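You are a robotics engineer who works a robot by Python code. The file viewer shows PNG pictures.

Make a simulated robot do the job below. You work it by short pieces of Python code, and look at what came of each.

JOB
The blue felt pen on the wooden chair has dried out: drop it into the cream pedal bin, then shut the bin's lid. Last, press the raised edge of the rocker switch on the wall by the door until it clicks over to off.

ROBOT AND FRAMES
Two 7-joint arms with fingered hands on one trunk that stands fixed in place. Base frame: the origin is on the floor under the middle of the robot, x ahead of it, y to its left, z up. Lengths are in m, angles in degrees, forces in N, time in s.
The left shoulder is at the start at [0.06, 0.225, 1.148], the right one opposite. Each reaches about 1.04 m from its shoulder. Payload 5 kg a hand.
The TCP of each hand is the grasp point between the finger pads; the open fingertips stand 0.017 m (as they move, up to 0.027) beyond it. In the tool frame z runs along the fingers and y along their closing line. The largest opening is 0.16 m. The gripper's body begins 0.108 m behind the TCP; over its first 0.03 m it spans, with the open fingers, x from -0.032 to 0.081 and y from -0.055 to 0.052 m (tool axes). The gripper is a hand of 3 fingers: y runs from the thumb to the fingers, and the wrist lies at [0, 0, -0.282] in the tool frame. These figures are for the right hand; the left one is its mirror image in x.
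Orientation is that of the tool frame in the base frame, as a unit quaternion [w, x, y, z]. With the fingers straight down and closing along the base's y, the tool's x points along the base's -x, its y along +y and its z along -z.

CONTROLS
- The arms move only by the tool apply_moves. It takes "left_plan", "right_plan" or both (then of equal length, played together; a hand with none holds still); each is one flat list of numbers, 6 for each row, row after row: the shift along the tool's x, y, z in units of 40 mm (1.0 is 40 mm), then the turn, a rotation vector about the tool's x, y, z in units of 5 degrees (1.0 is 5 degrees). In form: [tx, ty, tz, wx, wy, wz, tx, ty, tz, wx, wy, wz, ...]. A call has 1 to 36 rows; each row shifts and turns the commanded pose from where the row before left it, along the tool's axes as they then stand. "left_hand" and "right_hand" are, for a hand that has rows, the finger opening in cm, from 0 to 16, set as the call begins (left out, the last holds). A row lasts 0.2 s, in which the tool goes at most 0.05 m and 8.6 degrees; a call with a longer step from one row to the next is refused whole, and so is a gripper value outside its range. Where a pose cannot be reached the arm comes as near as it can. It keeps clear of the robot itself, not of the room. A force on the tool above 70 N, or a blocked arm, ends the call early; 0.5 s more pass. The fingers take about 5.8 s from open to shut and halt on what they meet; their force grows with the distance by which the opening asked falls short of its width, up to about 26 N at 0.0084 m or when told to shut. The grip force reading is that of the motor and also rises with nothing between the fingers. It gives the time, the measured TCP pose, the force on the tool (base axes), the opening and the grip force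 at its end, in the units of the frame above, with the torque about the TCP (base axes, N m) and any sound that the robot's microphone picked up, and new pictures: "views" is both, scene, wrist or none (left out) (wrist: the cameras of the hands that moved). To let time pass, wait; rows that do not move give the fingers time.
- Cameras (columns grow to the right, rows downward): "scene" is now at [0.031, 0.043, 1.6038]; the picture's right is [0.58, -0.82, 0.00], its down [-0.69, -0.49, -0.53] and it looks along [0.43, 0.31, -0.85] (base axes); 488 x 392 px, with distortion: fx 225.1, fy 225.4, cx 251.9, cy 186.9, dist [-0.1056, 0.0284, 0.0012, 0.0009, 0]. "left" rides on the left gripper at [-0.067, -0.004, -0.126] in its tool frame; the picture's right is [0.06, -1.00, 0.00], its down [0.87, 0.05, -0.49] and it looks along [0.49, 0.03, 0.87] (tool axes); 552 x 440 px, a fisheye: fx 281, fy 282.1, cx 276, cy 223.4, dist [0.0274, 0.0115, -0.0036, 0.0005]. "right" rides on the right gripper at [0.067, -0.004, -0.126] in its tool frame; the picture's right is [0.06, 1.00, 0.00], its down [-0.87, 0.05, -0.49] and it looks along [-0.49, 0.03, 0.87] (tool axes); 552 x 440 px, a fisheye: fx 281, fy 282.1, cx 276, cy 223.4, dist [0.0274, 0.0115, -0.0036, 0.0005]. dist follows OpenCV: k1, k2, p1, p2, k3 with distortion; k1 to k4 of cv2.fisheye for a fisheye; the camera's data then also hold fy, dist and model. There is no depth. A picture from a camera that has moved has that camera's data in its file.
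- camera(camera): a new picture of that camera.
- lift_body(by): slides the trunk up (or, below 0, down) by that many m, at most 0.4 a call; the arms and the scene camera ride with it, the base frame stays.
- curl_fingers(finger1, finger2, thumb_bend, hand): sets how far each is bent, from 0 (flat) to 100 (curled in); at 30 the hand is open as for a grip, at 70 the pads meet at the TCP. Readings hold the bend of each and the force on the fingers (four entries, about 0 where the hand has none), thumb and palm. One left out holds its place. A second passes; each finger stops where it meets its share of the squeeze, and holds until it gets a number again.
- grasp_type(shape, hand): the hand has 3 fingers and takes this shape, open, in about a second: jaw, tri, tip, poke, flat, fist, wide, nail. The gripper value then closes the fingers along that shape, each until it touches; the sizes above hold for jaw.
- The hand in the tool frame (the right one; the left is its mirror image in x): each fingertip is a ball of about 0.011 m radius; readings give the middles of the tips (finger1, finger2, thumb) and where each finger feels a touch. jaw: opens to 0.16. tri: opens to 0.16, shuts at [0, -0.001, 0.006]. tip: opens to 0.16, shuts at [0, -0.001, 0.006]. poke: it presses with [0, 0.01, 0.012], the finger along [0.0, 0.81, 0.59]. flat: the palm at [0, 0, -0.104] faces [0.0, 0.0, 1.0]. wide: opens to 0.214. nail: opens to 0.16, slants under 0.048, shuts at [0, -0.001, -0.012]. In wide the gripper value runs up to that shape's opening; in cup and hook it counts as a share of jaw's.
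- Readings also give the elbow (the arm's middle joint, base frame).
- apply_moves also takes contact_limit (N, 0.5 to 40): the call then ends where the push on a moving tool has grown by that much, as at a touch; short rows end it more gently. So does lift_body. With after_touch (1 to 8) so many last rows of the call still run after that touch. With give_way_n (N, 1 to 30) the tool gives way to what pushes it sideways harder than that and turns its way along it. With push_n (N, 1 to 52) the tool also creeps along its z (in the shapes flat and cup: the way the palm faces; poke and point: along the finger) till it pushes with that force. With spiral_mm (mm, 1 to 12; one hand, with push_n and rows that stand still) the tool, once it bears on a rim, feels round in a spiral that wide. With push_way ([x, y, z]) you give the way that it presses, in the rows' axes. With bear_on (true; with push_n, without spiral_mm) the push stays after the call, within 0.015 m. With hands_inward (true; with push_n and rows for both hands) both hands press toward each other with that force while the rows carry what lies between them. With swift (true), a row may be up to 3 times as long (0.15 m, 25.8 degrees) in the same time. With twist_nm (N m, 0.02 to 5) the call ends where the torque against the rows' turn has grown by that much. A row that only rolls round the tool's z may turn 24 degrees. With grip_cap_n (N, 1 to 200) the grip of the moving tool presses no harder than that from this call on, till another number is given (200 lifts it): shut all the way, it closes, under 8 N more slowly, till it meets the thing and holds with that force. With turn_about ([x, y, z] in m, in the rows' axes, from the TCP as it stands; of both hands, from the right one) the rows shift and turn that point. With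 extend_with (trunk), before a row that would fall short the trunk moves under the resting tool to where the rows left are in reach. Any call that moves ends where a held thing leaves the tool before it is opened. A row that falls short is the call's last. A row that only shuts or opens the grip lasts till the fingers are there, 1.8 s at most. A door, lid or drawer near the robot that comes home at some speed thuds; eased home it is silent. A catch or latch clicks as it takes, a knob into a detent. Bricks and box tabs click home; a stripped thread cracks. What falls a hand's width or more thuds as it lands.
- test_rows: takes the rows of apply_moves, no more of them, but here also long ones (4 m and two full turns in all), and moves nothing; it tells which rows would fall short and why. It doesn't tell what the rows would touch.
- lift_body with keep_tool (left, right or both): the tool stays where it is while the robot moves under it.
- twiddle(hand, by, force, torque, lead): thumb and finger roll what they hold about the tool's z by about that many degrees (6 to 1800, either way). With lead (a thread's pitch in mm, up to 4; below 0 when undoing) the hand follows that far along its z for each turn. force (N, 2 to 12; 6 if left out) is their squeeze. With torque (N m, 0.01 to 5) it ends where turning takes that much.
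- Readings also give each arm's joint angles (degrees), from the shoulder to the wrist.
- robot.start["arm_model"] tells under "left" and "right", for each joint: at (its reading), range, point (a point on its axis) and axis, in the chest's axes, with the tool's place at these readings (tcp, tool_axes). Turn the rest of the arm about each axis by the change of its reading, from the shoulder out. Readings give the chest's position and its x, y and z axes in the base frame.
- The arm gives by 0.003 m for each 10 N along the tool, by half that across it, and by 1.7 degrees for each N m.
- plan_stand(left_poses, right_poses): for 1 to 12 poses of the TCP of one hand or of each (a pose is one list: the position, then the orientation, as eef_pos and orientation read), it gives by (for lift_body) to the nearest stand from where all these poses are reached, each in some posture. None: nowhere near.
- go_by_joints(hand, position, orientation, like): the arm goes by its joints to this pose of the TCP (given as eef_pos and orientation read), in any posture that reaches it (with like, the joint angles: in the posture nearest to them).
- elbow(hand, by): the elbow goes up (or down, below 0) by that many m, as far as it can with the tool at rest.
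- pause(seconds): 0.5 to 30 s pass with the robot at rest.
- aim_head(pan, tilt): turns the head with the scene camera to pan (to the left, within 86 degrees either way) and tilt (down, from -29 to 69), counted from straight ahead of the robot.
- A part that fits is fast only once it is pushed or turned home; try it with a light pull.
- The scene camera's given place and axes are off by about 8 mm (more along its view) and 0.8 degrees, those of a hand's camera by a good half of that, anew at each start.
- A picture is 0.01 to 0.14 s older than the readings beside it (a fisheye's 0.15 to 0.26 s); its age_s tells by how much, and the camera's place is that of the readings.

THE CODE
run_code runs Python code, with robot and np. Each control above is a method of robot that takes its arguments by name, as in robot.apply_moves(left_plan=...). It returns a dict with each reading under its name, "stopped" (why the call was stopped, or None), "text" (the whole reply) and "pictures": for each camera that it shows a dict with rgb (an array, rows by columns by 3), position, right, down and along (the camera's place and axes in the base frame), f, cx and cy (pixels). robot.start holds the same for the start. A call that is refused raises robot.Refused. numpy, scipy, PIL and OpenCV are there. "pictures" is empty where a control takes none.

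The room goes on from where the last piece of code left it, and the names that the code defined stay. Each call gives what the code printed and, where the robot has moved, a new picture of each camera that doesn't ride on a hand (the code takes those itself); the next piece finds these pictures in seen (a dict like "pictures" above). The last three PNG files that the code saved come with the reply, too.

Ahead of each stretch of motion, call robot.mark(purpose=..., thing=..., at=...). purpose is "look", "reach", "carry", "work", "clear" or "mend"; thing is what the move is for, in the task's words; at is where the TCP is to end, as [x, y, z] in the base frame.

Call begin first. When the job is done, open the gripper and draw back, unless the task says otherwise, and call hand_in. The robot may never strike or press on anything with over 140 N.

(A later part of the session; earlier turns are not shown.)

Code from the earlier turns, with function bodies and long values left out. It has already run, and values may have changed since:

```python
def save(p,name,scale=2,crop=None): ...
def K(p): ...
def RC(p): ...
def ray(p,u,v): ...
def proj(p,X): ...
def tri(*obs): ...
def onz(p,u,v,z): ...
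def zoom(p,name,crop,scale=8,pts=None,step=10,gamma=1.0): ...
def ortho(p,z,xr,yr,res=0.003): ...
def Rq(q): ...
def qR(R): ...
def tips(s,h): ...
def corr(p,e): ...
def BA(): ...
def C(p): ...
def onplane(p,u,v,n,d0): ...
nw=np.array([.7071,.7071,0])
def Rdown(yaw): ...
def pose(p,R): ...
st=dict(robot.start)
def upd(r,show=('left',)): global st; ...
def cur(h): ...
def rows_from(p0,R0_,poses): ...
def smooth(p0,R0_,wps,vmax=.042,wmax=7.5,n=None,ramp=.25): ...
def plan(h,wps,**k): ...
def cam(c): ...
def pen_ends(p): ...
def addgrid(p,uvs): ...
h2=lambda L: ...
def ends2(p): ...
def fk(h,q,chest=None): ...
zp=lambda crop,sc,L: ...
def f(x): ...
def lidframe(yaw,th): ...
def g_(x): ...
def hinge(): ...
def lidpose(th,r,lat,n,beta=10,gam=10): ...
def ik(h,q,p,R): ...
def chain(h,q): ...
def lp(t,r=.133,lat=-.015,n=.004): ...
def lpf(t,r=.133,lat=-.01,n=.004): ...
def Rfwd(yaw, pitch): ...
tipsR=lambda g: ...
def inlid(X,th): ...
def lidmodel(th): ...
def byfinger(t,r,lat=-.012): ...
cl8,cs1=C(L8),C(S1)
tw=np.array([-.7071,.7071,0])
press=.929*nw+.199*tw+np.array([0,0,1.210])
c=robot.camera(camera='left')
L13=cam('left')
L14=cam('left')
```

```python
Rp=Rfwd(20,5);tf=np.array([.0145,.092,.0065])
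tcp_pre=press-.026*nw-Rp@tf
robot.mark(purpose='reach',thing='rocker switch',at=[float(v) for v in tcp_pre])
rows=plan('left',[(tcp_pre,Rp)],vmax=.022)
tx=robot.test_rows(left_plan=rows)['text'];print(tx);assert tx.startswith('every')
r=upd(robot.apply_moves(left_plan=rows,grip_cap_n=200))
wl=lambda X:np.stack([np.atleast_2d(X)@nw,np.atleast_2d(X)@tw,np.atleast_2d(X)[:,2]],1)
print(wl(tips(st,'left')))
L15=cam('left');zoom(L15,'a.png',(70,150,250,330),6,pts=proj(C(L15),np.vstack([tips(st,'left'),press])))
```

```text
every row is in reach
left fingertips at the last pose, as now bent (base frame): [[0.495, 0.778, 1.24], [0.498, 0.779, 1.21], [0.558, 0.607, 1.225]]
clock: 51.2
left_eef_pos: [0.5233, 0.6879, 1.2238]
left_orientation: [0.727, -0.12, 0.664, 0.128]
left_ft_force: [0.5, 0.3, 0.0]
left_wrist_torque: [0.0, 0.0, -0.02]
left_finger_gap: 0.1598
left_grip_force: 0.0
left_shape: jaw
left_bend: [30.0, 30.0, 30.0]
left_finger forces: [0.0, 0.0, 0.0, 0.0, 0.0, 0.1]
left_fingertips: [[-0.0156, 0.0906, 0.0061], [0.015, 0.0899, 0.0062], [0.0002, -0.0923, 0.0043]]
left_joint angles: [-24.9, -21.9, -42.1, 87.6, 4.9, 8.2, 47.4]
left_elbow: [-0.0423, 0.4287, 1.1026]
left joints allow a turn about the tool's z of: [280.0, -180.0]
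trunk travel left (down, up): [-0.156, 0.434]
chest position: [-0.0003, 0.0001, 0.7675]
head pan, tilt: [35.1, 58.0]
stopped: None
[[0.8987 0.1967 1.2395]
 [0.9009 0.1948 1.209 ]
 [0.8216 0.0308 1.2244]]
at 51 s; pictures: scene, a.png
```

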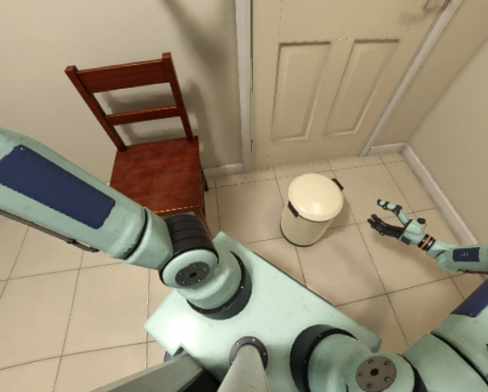

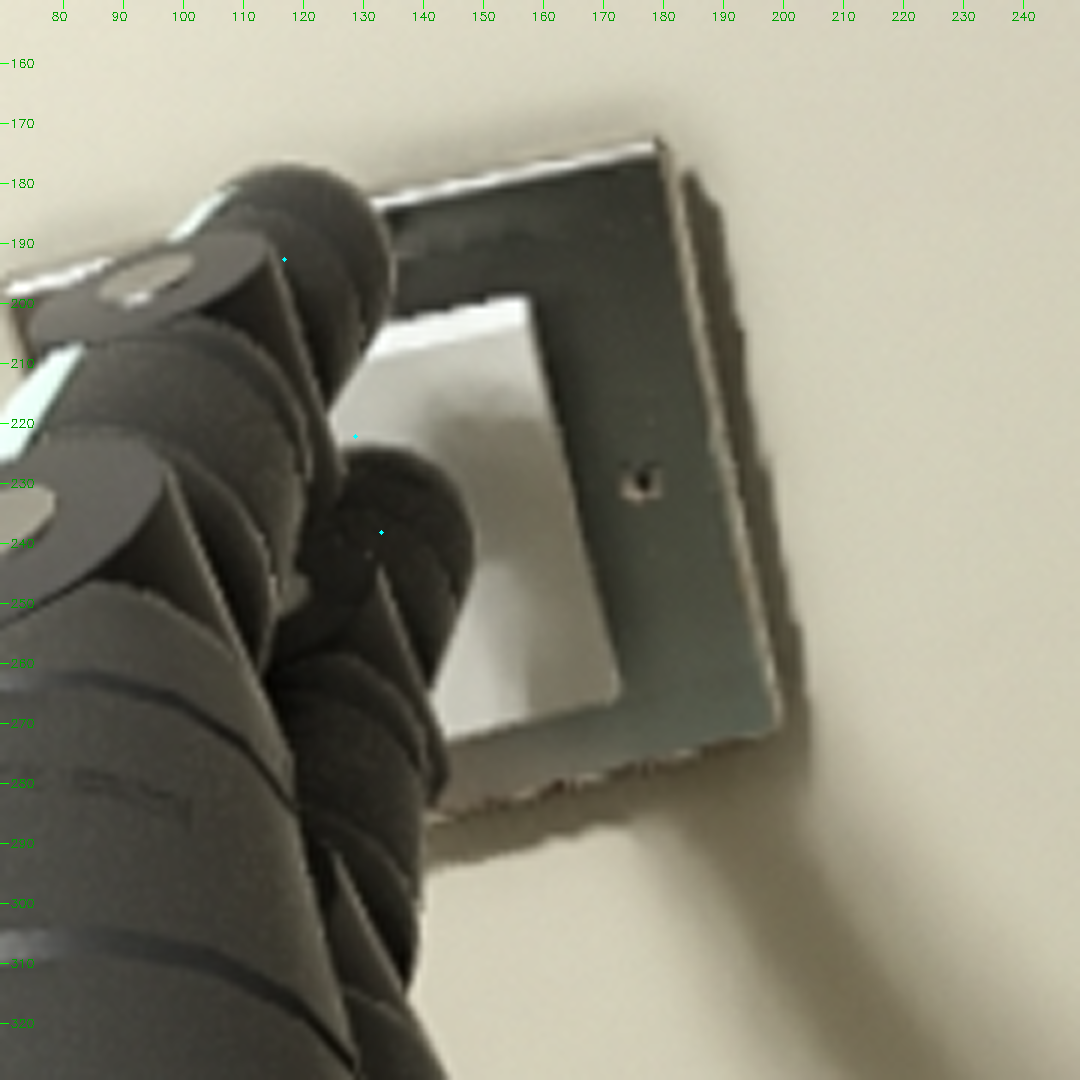

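```python
cl15=C(L15)
for k_,o in {'pTR':((287,108),(179,175.5)),'pBR':((291,193),(198.5,271)),'screw':((279.2,156.5),(176.3,230)),'rTR':((272,131.5),(157,204)),'rBR':((273.7,187.3),(172.5,265.8))}.items():
    X,e=tri((cl8,*o[0]),(cl15,*o[1]));print(k_,wl(X),e)
```

```text
pTR [[0.9423 0.1564 1.2325]] [0.0003 0.0003]
pBR [[0.9444 0.1561 1.1476]] [0.0001 0.0001]
screw [[0.9438 0.1665 1.1894]] [0.0003 0.0003]
rTR [[0.9327 0.1763 1.2174]] [0.0001 0.0001]
rBR [[0.9391 0.1764 1.1621]] [0.0001 0.0001]
at 51 s; pictures: none, as the robot has not moved
```

```python
p0,R0l=cur('left')
ds=[.005,.010,.015,.019,.022,.024,.026,.028,.030]
seq=[(p0+d*nw+tw*.003*min(1,d/.015),R0l) for d in ds]
robot.mark(purpose='work',thing='rocker switch',at=[float(v) for v in seq[-1][0]])
r=upd(robot.apply_moves(left_plan=rows_from(p0,R0l,seq),contact_limit=10))
print(wl(tips(st,'left')))
L16=cam('left');zoom(L16,'a.png',(50,150,230,330),6)
```

```text
clock: 53.4
left_eef_pos: [0.5337, 0.7057, 1.2231]
left_orientation: [0.726, -0.128, 0.663, 0.134]
left_ft_force: [-3.7, -4.5, -0.4]
left_wrist_torque: [-0.15, 0.11, 0.44]
left_finger_gap: 0.1599
left_grip_force: 0.1
left_shape: jaw
left_bend: [30.0, 30.0, 30.0]
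left_finger forces: [0.0, 5.6, 0.1, 0.0, 0.1, 0.1]
left_fingertips: [[-0.0156, 0.0906, 0.0061], [0.0147, 0.0894, 0.0072], [0.0002, -0.0923, 0.0043]]
left_touch: [-, [0.021, 0.0991, 0.0155], -]
left_joint angles: [-30.0, -20.0, -48.1, 84.3, 5.8, 8.5, 46.5]
left_elbow: [-0.0229, 0.4324, 1.1021]
left joints allow a turn about the tool's z of: [280.0, -180.0]
trunk travel left (down, up): [-0.156, 0.434]
chest position: [-0.0004, 0.0, 0.7675]
head pan, tilt: [35.1, 58.0]
heard: click
stopped in row 8 (left hand): the force on the tool changed by as much as was asked; the commanded pose now lies on the row's line, as far along as the tool got
stopped: stopped in row 8 (left hand): the force on the tool changed by as much as was asked; the commanded pose now lies on the row's line, as far along as the tool got
[[0.9171 0.2028 1.2384]
 [0.92   0.2    1.2084]
 [0.8433 0.0354 1.224 ]]
at 53 s; pictures: scene, a.png
```

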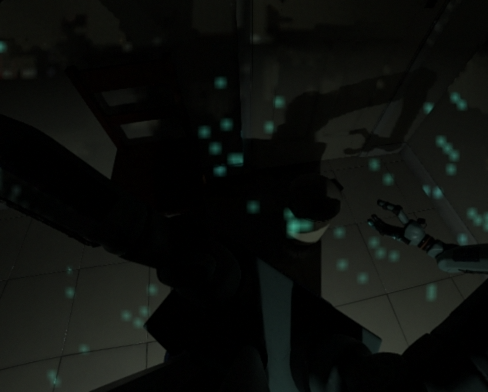

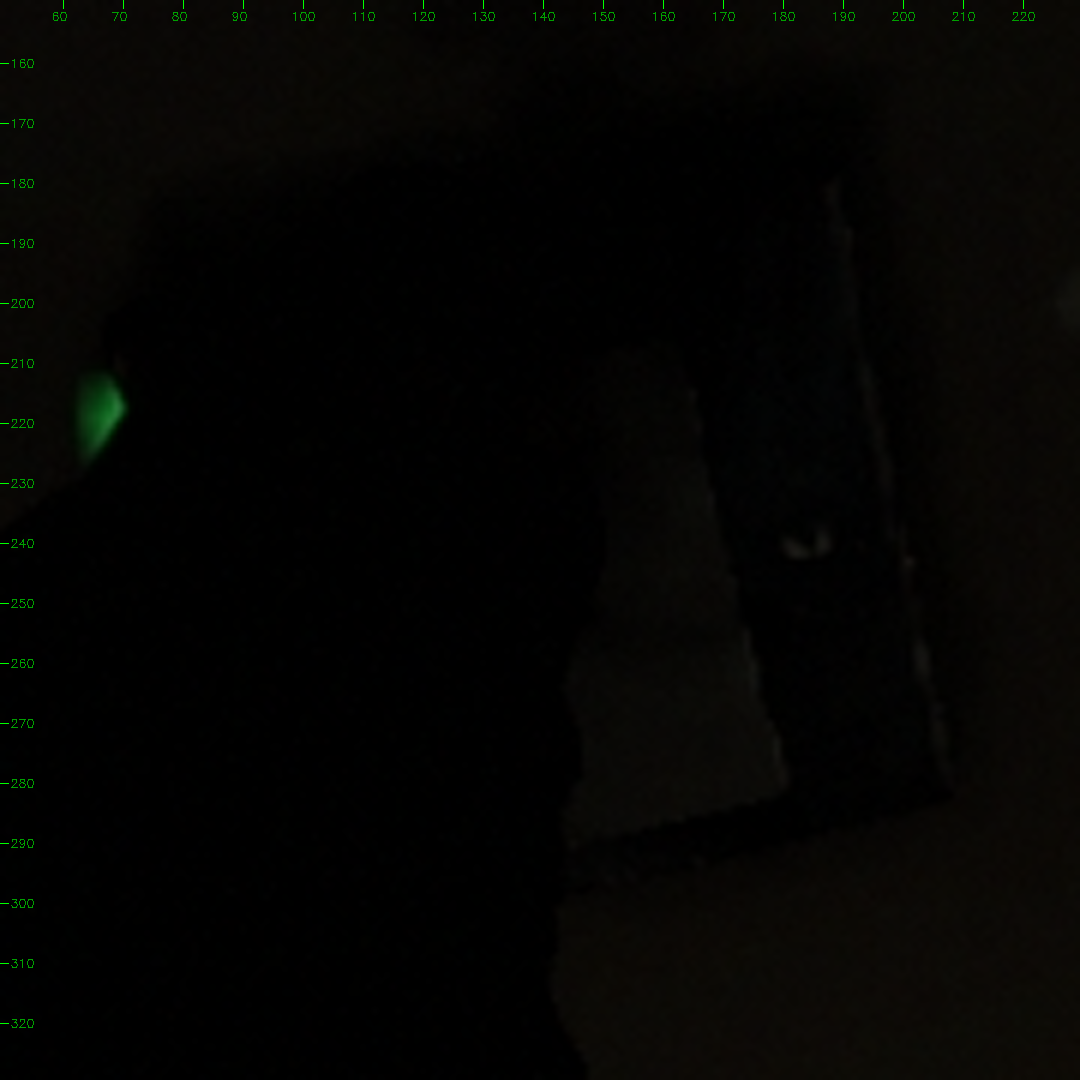

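```python
p0,R0l=cur('left');endp=p0-.14*nw+.02*tw
rows=plan('left',[(p0-.04*nw,R0l),(endp,Rfwd(20,-3))],vmax=.03)
tx=robot.test_rows(left_plan=rows)['text'];print(tx);assert tx.startswith('every')
robot.mark(purpose='clear',thing='rocker switch',at=[float(v) for v in endp])
r=upd(robot.apply_moves(left_plan=rows),('left','right'))
def avg(c,n=6):
    ps=[cam(c) for _ in range(n)];p=dict(ps[-1]);m=np.mean([q['rgb'].astype(float) for q in ps],0);print(c,m.mean())
    p['rgb']=np.clip(255*(m/np.percentile(m,98))**.6,0,255).astype(np.uint8);return p
L17=avg('left');R17=avg('right')
P3=lambda d,t,z:d*nw+t*tw+np.array([0,0,z])
old=np.array([P3(.9327,t,1.2174) for t in (.1763,.22)]+[P3(.9391,t,1.1621) for t in (.1763,.22)]+[P3(.9435,t,z) for t in (.1562,.24) for z in (1.2325,1.1476)])
uv=proj(C(L17),old);c0=uv.mean(0).astype(int)
zoom(L17,'a.png',(c0[0]-60,c0[1]-60,c0[0]+60,c0[1]+60),8,pts=uv);save(R17,'b.png')
```

```text
every row is in reach
left fingertips at the last pose, as now bent (base frame): [[0.398, 0.712, 1.239], [0.398, 0.712, 1.209], [0.455, 0.54, 1.223]]
clock: 55.0
left_eef_pos: [0.4227, 0.6247, 1.2224]
left_orientation: [0.68, -0.118, 0.714, 0.115]
left_ft_force: [-0.6, -0.7, 0.0]
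left_wrist_torque: [-0.03, 0.0, 0.0]
left_finger_gap: 0.1594
left_grip_force: 0.0
left_shape: jaw
left_bend: [30.0, 30.0, 30.0]
left_finger forces: [0.0, 0.0, 0.0, 0.0, 0.1, 0.0]
left_fingertips: [[-0.0156, 0.0906, 0.0061], [0.0147, 0.0895, 0.0064], [0.0002, -0.0923, 0.0043]]
left_joint angles: [4.9, -31.4, -17.7, 94.9, -1.0, 25.2, 50.4]
left_elbow: [-0.1197, 0.3464, 1.1119]
right_eef_pos: [0.6387, -0.1577, 0.4322]
right_orientation: [-0.626, 0.771, -0.091, 0.08]
right_ft_force: [-0.2, -0.3, 0.5]
right_wrist_torque: [-0.01, 0.0, 0.02]
right_finger_gap: 0.0887
right_grip_force: 0.1
right_shape: jaw
right_bend: [48.0, 48.0, 48.0]
right_finger forces: [0.0, 0.1, 0.0, 0.1, 0.0, 0.0]
right_fingertips: [[0.015, 0.0546, 0.006], [-0.0149, 0.0545, 0.0056], [0.0008, -0.0574, 0.0046]]
right_joint angles: [20.6, 70.3, -12.8, 83.5, 47.2, 91.1, -8.1]
right_elbow: [0.4256, -0.3954, 0.811]
left joints allow a turn about the tool's z of: [270.0, -170.0]
trunk travel left (down, up): [-0.156, 0.434]
chest position: [-0.0001, 0.0001, 0.7676]
head pan, tilt: [35.1, 58.0]
stopped: None
left 7.375000914946567
right 9.56679155687308
at 55 s; pictures: scene, a.png, b.png
```

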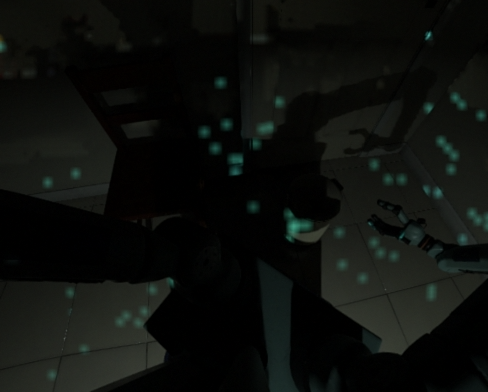

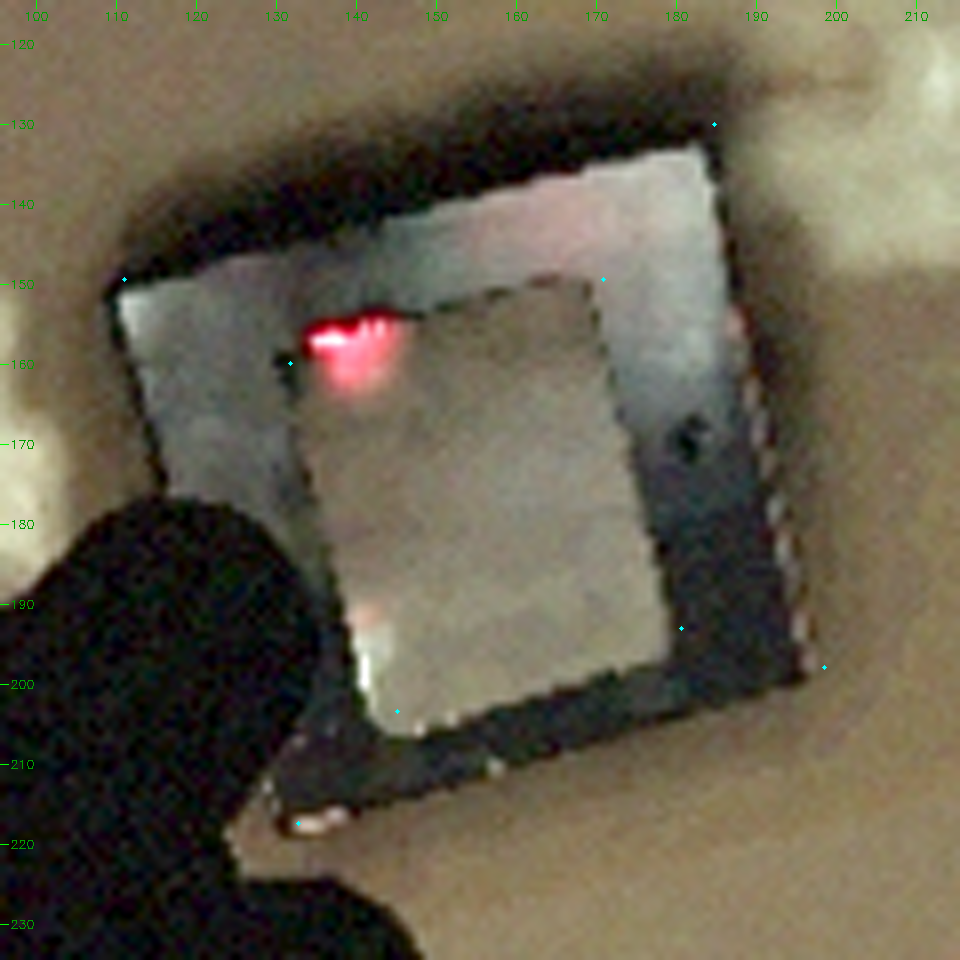

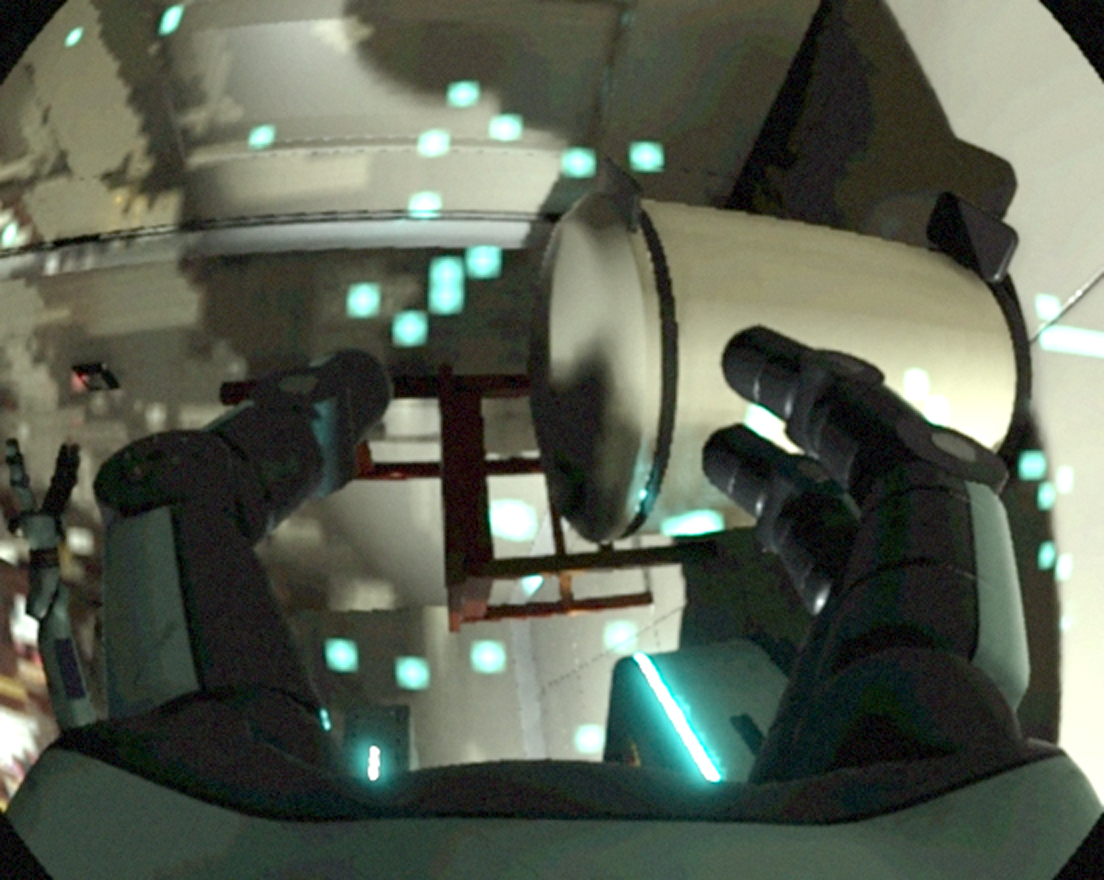

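Request:
hand_in()

```text
Handed in.
```

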